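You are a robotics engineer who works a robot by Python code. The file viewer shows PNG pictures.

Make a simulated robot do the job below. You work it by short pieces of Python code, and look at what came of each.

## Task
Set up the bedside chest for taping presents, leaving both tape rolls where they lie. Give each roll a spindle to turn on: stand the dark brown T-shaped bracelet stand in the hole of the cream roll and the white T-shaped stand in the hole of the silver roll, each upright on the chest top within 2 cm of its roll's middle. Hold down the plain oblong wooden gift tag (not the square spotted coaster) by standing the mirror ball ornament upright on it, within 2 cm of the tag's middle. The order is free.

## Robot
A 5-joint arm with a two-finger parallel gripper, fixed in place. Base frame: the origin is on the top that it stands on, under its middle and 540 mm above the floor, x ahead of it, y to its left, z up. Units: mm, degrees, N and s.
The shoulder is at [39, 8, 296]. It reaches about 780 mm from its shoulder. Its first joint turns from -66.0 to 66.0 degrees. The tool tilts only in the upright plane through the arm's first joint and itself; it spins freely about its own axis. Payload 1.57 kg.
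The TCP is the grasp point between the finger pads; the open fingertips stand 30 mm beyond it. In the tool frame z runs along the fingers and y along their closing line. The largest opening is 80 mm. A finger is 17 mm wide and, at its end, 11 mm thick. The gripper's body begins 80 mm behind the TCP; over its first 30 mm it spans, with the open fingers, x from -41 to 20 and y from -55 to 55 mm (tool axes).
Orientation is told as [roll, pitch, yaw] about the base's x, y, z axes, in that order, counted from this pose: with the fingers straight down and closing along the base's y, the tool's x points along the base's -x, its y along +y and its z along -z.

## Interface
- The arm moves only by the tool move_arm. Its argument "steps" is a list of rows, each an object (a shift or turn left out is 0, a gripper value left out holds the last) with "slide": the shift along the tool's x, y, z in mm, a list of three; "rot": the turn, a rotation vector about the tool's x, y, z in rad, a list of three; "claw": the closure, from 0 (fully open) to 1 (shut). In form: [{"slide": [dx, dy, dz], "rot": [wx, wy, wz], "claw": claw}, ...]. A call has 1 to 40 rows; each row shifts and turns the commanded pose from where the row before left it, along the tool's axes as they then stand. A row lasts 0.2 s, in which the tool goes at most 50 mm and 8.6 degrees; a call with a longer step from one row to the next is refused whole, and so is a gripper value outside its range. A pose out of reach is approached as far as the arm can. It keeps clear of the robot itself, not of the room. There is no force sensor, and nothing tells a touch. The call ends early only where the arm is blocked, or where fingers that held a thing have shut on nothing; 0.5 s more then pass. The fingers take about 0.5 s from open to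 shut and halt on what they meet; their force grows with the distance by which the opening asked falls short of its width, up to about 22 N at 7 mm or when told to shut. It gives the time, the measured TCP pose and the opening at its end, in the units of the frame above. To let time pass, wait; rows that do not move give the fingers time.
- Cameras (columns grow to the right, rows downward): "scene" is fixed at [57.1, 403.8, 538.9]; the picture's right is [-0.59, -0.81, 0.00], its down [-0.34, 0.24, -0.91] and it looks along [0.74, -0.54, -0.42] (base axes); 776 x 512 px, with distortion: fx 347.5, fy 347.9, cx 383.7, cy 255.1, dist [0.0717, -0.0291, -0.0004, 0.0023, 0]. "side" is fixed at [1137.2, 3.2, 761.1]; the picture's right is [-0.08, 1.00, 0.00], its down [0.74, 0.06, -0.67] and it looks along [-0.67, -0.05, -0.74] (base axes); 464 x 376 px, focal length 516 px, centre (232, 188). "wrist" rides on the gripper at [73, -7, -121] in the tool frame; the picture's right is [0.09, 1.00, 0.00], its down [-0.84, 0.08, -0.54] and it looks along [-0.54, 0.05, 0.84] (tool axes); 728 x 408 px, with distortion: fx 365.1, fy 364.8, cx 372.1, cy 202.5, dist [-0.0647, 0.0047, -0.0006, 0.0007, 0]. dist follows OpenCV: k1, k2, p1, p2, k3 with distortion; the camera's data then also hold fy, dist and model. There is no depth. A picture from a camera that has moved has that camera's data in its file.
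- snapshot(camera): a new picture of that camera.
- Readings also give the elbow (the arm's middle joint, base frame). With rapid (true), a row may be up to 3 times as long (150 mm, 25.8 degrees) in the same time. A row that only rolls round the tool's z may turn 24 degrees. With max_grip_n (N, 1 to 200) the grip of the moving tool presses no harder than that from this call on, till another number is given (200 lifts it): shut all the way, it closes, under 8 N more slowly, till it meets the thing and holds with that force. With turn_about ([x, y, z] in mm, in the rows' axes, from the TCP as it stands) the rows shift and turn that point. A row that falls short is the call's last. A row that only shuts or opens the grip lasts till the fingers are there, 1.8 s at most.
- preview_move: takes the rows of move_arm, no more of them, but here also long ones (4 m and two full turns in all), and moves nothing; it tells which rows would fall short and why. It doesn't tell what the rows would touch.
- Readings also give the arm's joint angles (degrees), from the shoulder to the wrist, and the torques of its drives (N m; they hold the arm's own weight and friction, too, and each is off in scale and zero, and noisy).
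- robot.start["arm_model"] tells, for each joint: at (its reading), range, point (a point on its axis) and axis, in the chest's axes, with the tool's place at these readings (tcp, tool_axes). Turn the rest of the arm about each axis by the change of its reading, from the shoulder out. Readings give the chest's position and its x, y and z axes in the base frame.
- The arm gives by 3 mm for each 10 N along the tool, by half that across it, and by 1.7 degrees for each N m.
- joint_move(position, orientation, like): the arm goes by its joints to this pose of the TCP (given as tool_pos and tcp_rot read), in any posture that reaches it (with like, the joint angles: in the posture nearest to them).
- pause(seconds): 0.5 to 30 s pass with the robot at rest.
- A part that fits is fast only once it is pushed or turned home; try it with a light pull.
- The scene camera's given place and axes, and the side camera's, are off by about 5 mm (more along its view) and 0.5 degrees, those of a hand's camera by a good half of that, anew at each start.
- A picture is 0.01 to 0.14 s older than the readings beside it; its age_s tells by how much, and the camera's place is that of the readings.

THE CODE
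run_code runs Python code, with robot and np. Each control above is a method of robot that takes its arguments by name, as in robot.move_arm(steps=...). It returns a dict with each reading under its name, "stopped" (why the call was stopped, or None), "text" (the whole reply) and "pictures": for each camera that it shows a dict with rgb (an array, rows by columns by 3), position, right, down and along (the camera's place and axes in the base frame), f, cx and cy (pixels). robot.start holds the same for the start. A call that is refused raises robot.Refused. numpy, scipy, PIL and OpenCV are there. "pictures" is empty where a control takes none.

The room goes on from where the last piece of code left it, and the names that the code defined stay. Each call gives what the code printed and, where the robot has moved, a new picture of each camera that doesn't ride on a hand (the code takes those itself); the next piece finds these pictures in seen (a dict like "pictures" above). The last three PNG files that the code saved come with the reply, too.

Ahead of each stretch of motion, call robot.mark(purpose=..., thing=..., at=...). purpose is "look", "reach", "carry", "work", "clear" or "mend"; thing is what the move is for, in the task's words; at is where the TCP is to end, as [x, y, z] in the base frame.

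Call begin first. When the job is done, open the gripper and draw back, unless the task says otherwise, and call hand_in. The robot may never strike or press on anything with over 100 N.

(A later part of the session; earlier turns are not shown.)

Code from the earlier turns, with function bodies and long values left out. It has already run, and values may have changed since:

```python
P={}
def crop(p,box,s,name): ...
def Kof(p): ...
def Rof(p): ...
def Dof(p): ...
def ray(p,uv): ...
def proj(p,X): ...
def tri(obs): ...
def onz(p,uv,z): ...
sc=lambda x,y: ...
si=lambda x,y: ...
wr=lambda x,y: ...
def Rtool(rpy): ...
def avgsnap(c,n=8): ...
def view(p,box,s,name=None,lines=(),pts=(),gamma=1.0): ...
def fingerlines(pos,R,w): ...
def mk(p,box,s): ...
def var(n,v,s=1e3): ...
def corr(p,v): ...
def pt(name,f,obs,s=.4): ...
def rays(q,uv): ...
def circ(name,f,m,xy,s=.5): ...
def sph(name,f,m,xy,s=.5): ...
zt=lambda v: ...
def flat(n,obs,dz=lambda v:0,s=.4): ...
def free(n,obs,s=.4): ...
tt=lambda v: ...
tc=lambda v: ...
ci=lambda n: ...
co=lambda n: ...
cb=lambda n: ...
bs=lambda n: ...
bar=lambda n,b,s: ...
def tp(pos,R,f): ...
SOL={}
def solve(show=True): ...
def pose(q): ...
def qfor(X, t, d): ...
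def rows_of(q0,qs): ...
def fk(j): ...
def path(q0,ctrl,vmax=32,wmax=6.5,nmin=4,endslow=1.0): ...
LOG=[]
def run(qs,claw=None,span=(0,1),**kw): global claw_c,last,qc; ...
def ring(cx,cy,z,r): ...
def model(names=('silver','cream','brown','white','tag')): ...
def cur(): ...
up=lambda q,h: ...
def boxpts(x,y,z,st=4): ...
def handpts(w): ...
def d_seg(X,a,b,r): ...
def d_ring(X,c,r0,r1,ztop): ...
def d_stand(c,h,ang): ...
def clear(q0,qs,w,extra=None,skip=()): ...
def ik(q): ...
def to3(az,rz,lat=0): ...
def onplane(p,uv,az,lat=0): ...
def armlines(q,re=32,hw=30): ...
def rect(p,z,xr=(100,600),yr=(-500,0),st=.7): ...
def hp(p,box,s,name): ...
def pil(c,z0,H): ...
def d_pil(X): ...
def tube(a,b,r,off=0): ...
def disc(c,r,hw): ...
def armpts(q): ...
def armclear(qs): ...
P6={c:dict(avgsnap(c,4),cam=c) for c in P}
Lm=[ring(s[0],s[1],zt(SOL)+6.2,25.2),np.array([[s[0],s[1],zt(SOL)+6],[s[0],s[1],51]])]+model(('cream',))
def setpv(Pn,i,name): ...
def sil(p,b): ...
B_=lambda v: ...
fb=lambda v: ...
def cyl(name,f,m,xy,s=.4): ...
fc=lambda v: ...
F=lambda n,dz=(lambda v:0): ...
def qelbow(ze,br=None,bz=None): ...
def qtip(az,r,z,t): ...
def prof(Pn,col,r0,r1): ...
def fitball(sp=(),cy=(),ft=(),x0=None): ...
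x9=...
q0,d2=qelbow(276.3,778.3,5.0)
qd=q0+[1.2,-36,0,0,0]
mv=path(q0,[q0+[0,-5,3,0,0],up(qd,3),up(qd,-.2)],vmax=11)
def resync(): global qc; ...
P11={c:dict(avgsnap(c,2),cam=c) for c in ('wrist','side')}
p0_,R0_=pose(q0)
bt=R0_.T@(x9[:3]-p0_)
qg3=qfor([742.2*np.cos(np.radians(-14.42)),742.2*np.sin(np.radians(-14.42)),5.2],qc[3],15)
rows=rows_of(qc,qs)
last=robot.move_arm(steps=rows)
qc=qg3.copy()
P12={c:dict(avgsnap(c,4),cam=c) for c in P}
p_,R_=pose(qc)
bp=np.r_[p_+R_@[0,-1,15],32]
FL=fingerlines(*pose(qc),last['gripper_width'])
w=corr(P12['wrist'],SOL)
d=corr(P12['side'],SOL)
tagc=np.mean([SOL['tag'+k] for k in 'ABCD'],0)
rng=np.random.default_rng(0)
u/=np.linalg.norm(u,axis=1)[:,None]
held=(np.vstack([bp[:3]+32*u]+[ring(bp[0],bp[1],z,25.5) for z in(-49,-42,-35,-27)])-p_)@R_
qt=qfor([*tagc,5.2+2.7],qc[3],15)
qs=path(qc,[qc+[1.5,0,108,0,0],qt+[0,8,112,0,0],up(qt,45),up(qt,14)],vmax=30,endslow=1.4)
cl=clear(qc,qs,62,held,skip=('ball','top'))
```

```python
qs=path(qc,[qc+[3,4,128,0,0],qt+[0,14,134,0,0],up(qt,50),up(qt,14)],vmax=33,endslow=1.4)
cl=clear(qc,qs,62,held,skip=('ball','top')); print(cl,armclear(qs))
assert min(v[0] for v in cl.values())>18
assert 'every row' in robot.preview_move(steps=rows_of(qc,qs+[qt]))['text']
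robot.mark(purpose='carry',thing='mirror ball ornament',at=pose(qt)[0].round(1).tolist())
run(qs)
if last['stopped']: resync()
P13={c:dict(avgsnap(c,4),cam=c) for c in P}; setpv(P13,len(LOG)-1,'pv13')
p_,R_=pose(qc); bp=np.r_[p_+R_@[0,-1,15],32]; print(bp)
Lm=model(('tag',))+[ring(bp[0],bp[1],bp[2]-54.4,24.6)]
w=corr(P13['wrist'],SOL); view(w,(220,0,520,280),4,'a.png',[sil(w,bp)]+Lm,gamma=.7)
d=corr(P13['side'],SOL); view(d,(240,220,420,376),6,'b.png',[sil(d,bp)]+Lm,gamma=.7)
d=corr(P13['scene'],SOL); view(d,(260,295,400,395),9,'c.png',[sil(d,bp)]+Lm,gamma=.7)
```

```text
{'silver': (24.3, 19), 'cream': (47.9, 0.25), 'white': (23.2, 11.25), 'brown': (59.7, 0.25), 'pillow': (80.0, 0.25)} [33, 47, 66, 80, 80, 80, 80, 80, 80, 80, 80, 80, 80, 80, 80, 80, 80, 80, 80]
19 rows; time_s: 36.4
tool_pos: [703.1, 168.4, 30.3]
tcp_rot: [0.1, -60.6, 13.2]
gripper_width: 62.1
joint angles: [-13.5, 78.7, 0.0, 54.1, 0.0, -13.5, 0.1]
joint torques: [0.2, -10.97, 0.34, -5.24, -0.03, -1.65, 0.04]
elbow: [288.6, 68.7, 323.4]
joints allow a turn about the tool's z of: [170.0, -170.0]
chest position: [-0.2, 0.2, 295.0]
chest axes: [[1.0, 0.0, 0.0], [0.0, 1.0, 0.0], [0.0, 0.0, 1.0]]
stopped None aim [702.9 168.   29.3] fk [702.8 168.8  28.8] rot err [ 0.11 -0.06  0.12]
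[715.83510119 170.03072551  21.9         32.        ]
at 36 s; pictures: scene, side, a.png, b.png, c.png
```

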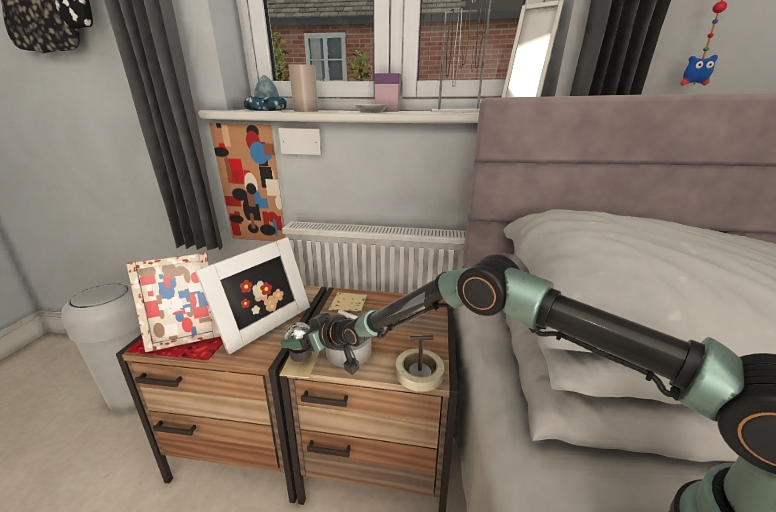

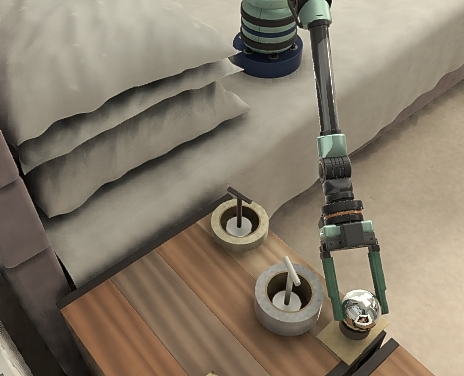

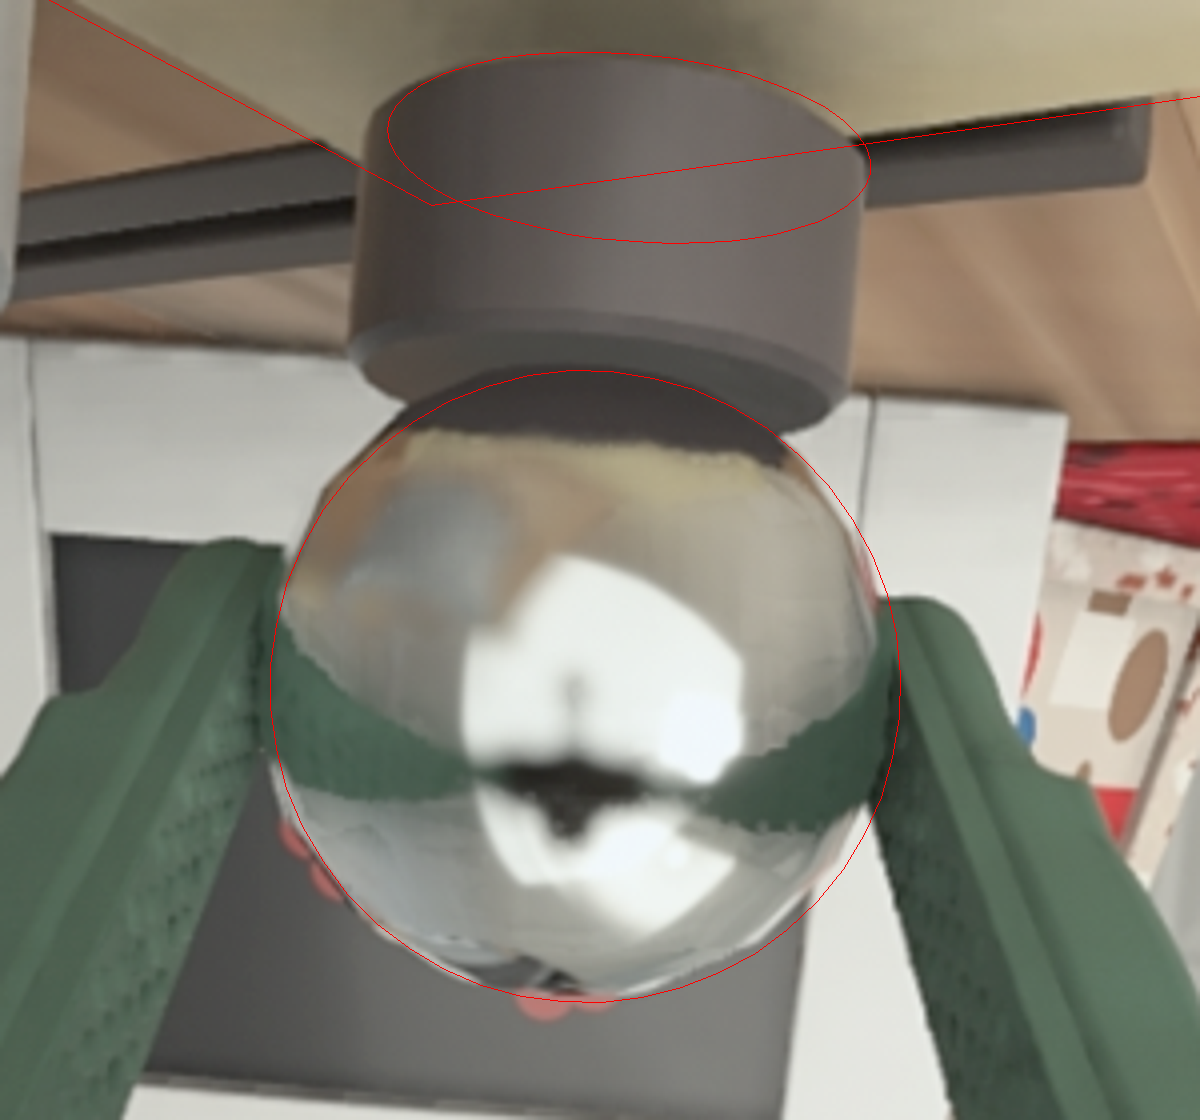

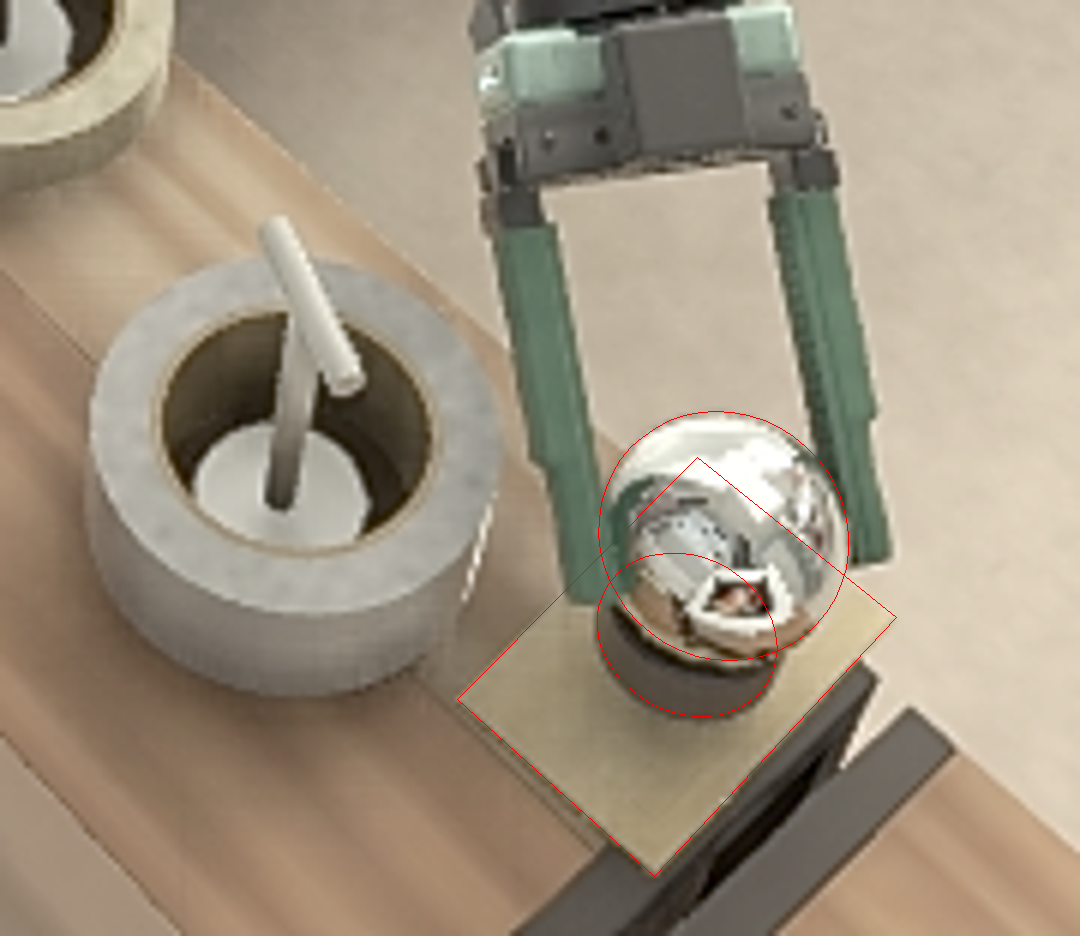

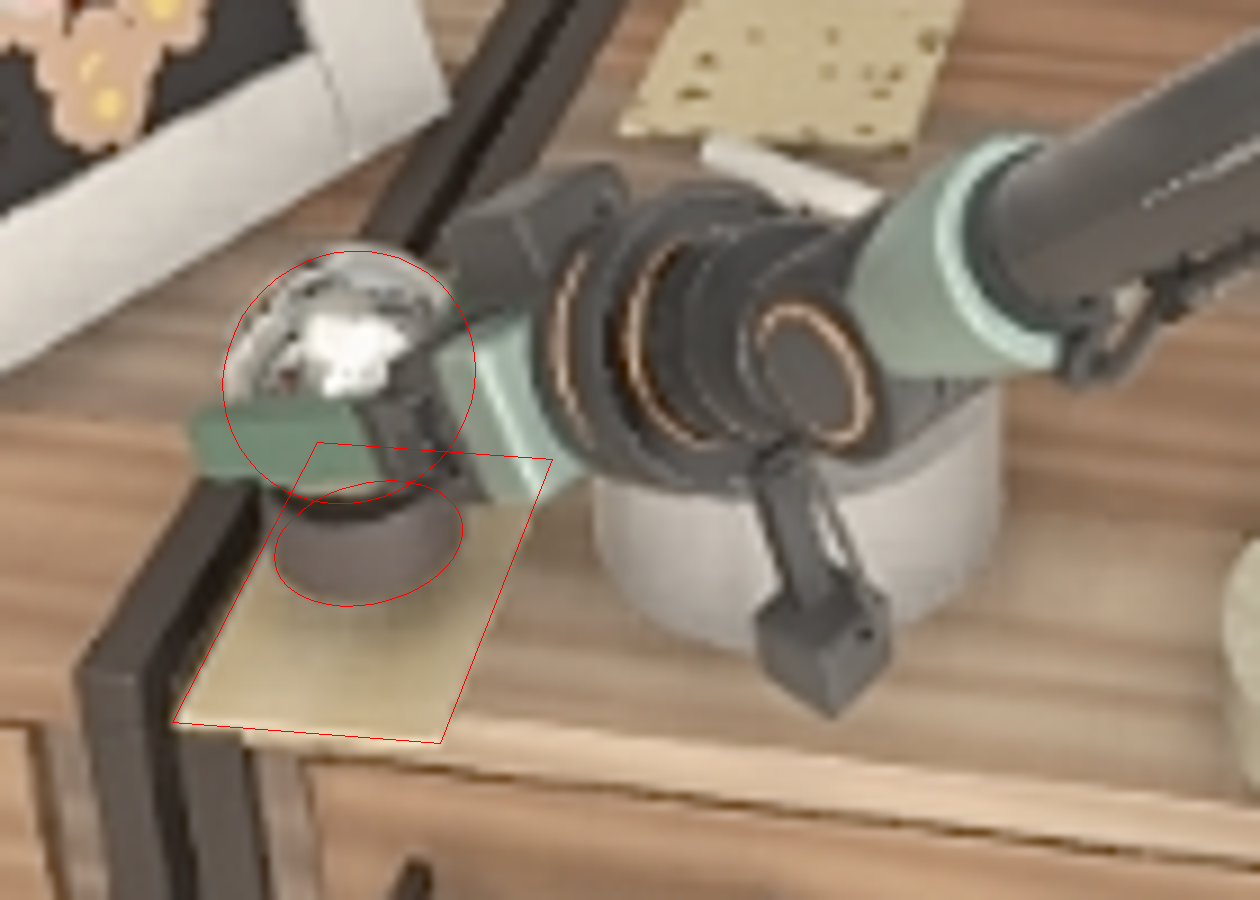

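```python
qe=up(qt,.3)
robot.mark(purpose='carry',thing='mirror ball ornament',at=pose(qe)[0].round(1).tolist())
run([qc+(qe-qc)*f for f in(.3,.7,.92,1)])
assert last['stopped'] is None
qb=qc+[0,-130,135,-8,0]
mv=path(qc,[qc+[0,-50,38,0,0],qb],vmax=34)
cl=clear(qc,mv,80,skip=('ball',)); print(cl)
assert min(v[0] for v in cl.values())>7
robot.mark(purpose='clear',thing='mirror ball ornament',at=pose(qb)[0].round(1).tolist())
qs=[qc,qc]+mv
run(qs,claw=0.,span=(0,1/len(qs)))
P14={c:dict(avgsnap(c,6),cam=c) for c in P}; setpv(P14,len(LOG)-1,'pv14')
bp=np.r_[tagc,7.8,32]
Lm=model(('tag','silver','cream'))+[ring(*tagc,-46.5,24.6)]+[np.array([[*SOL[n][:2],-43],[*SOL[n][:2],h]]) for n,h in(('silver',60),('cream',51))]
w=corr(P14['wrist'],SOL); view(w,(0,0,728,408),2,'a.png',[sil(w,bp)]+Lm,gamma=.7)
d=corr(P14['side'],SOL); view(d,(195,170,420,376),6,'b.png',[sil(d,bp)]+Lm,gamma=.7)
d=corr(P14['scene'],SOL); view(d,(260,280,470,410),7,'c.png',[sil(d,bp)]+Lm,gamma=.7)
```

```text
4 rows; time_s: 37.3
tool_pos: [702.6, 167.9, 17.3]
tcp_rot: [0.1, -60.6, 13.2]
gripper_width: 62.1
joint angles: [-13.5, 81.2, 0.0, 51.9, 0.0, -13.8, 0.1]
joint torques: [0.16, -9.81, 0.33, -5.33, -0.03, -1.42, 0.05]
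elbow: [291.5, 70.1, 312.9]
joints allow a turn about the tool's z of: [170.0, -170.0]
chest position: [-0.2, 0.2, 295.0]
chest axes: [[1.0, 0.0, 0.0], [0.0, 1.0, 0.0], [0.0, 0.0, 1.0]]
stopped None aim [702.9 168.   15.6] fk [702.8 168.8  16.3] rot err [ 0.11 -0.06  0.12]
{'silver': (9.6, 0.25), 'cream': (86.1, 1.5), 'white': (34.8, 2.5), 'brown': (100.5, 2.75), 'top': (43.4, 0.25), 'pillow': (80.0, 0.25)}
10 rows; time_s: 40.0
tool_pos: [577.0, 138.6, 150.8]
tcp_rot: [0.1, -52.7, 13.3]
gripper_width: 79.8
joint angles: [-13.4, 34.7, 0.0, 104.4, 0.0, -11.9, 0.1]
joint torques: [0.23, -6.75, 0.39, -4.52, -0.02, -1.01, 0.01]
elbow: [201.4, 48.5, 492.4]
joints allow a turn about the tool's z of: [170.0, -170.0]
chest position: [-0.2, 0.2, 295.0]
chest axes: [[1.0, 0.0, 0.0], [0.0, 1.0, 0.0], [0.0, 0.0, 1.0]]
stopped None aim [576.5 137.8 150.6] fk [577.3 137.6 150.2] rot err [ 0.01 -0.16  0.08]
at 40 s; pictures: scene, side, a.png, b.png, c.png
```

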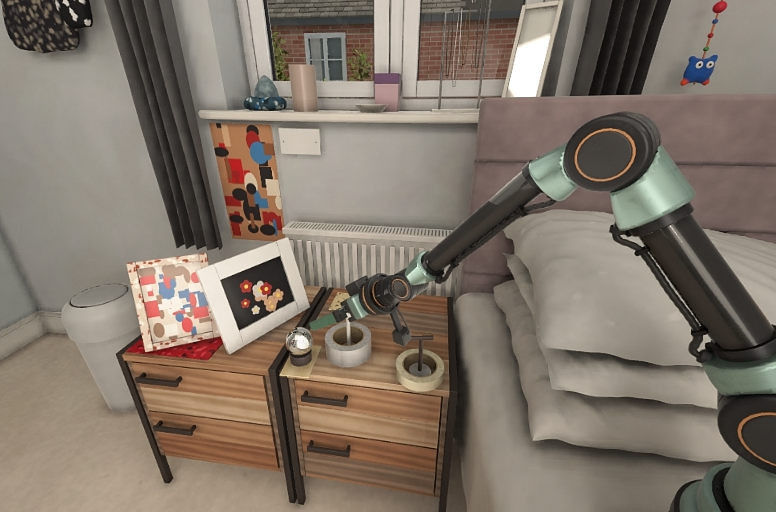

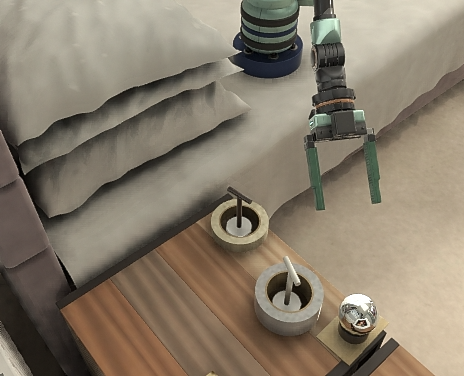

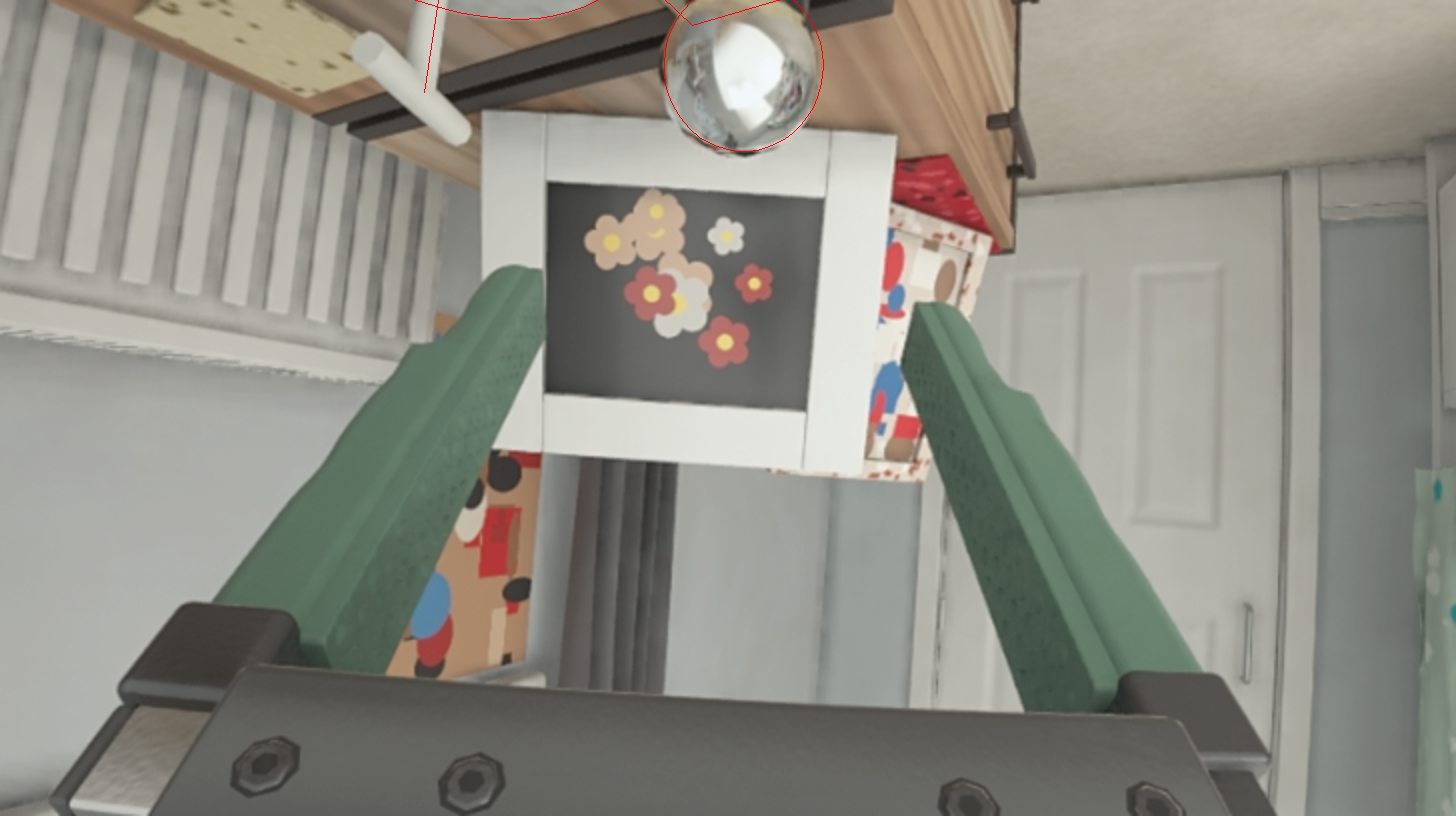

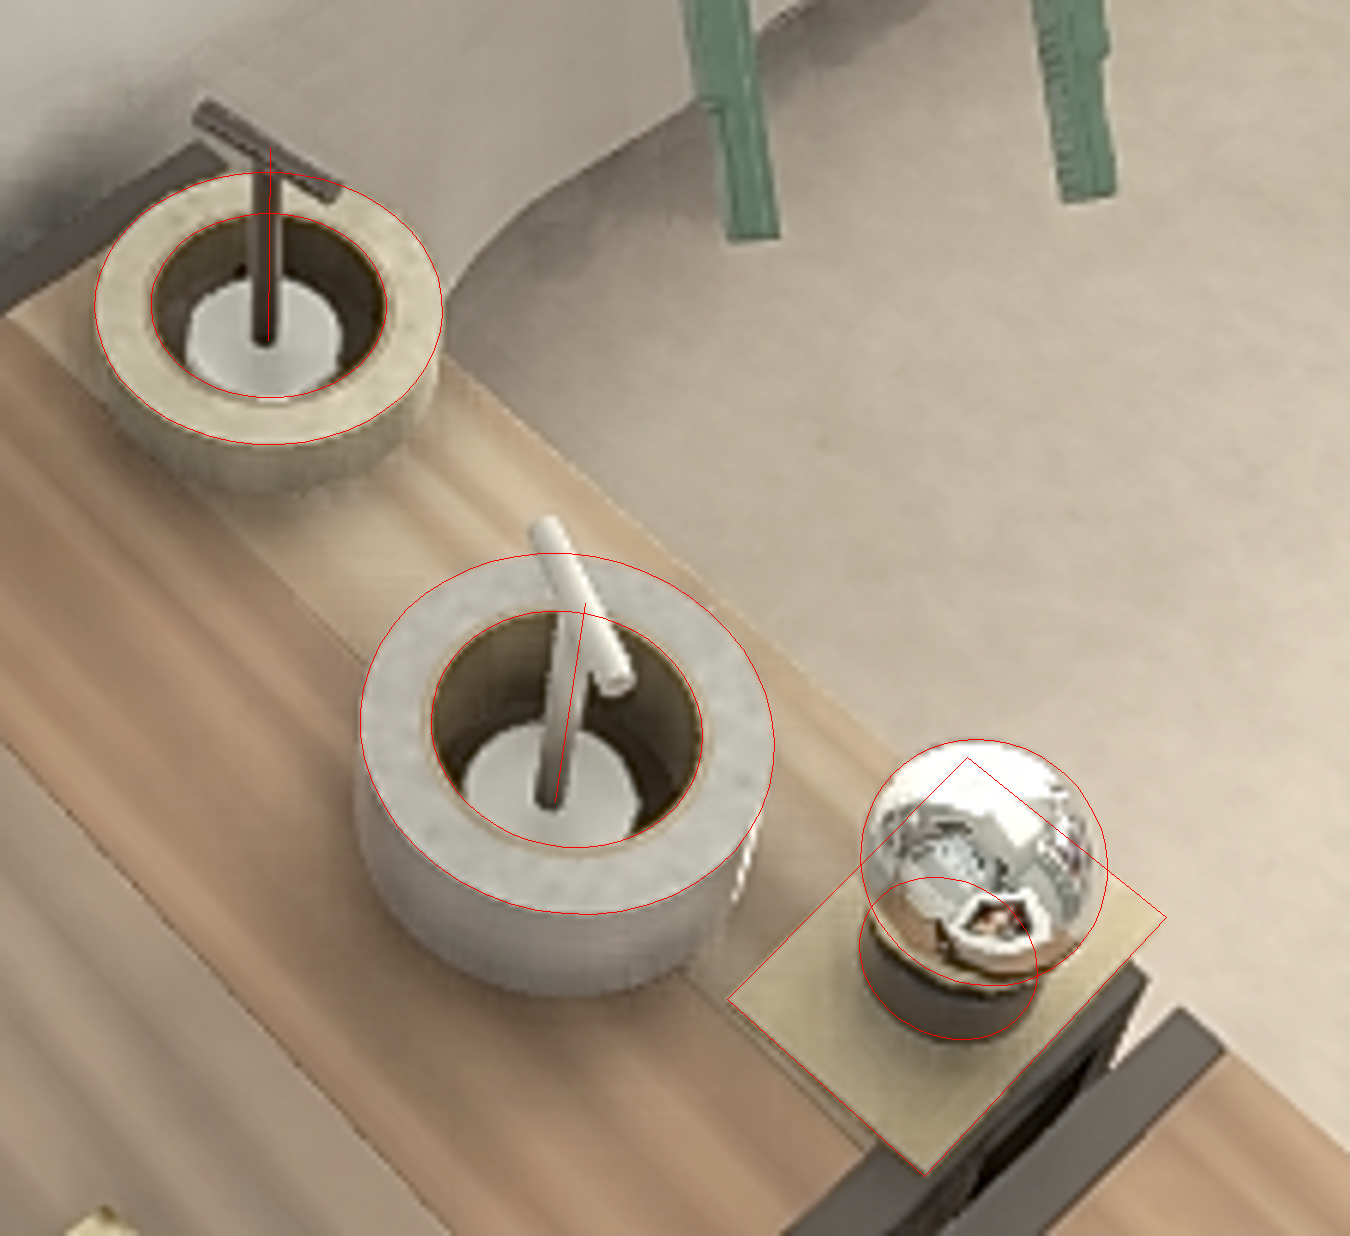

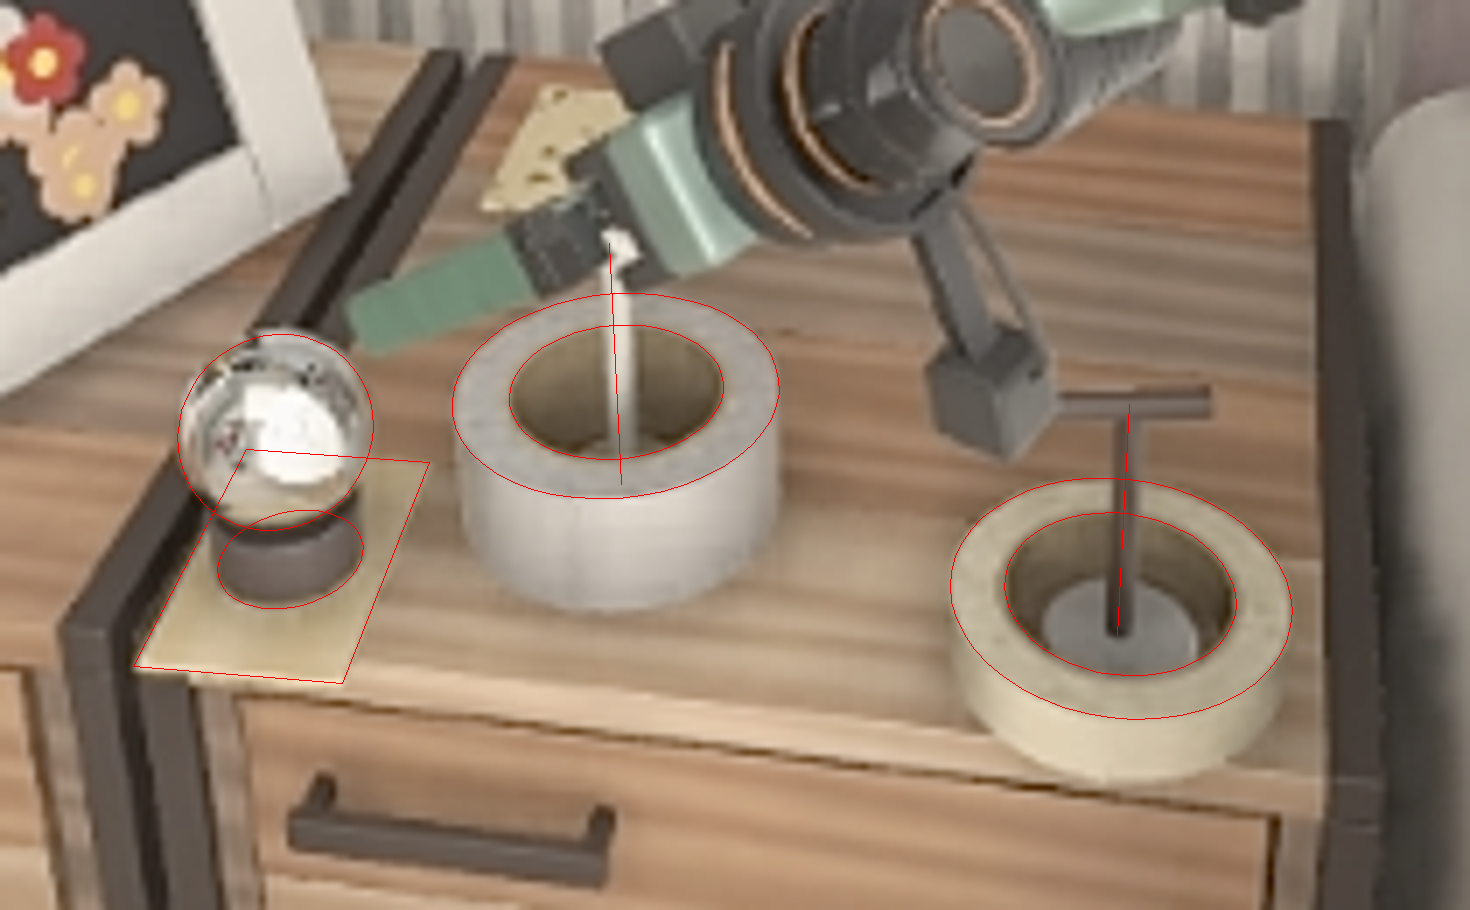

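Request:
hand_in()

```text
Handed in.
```

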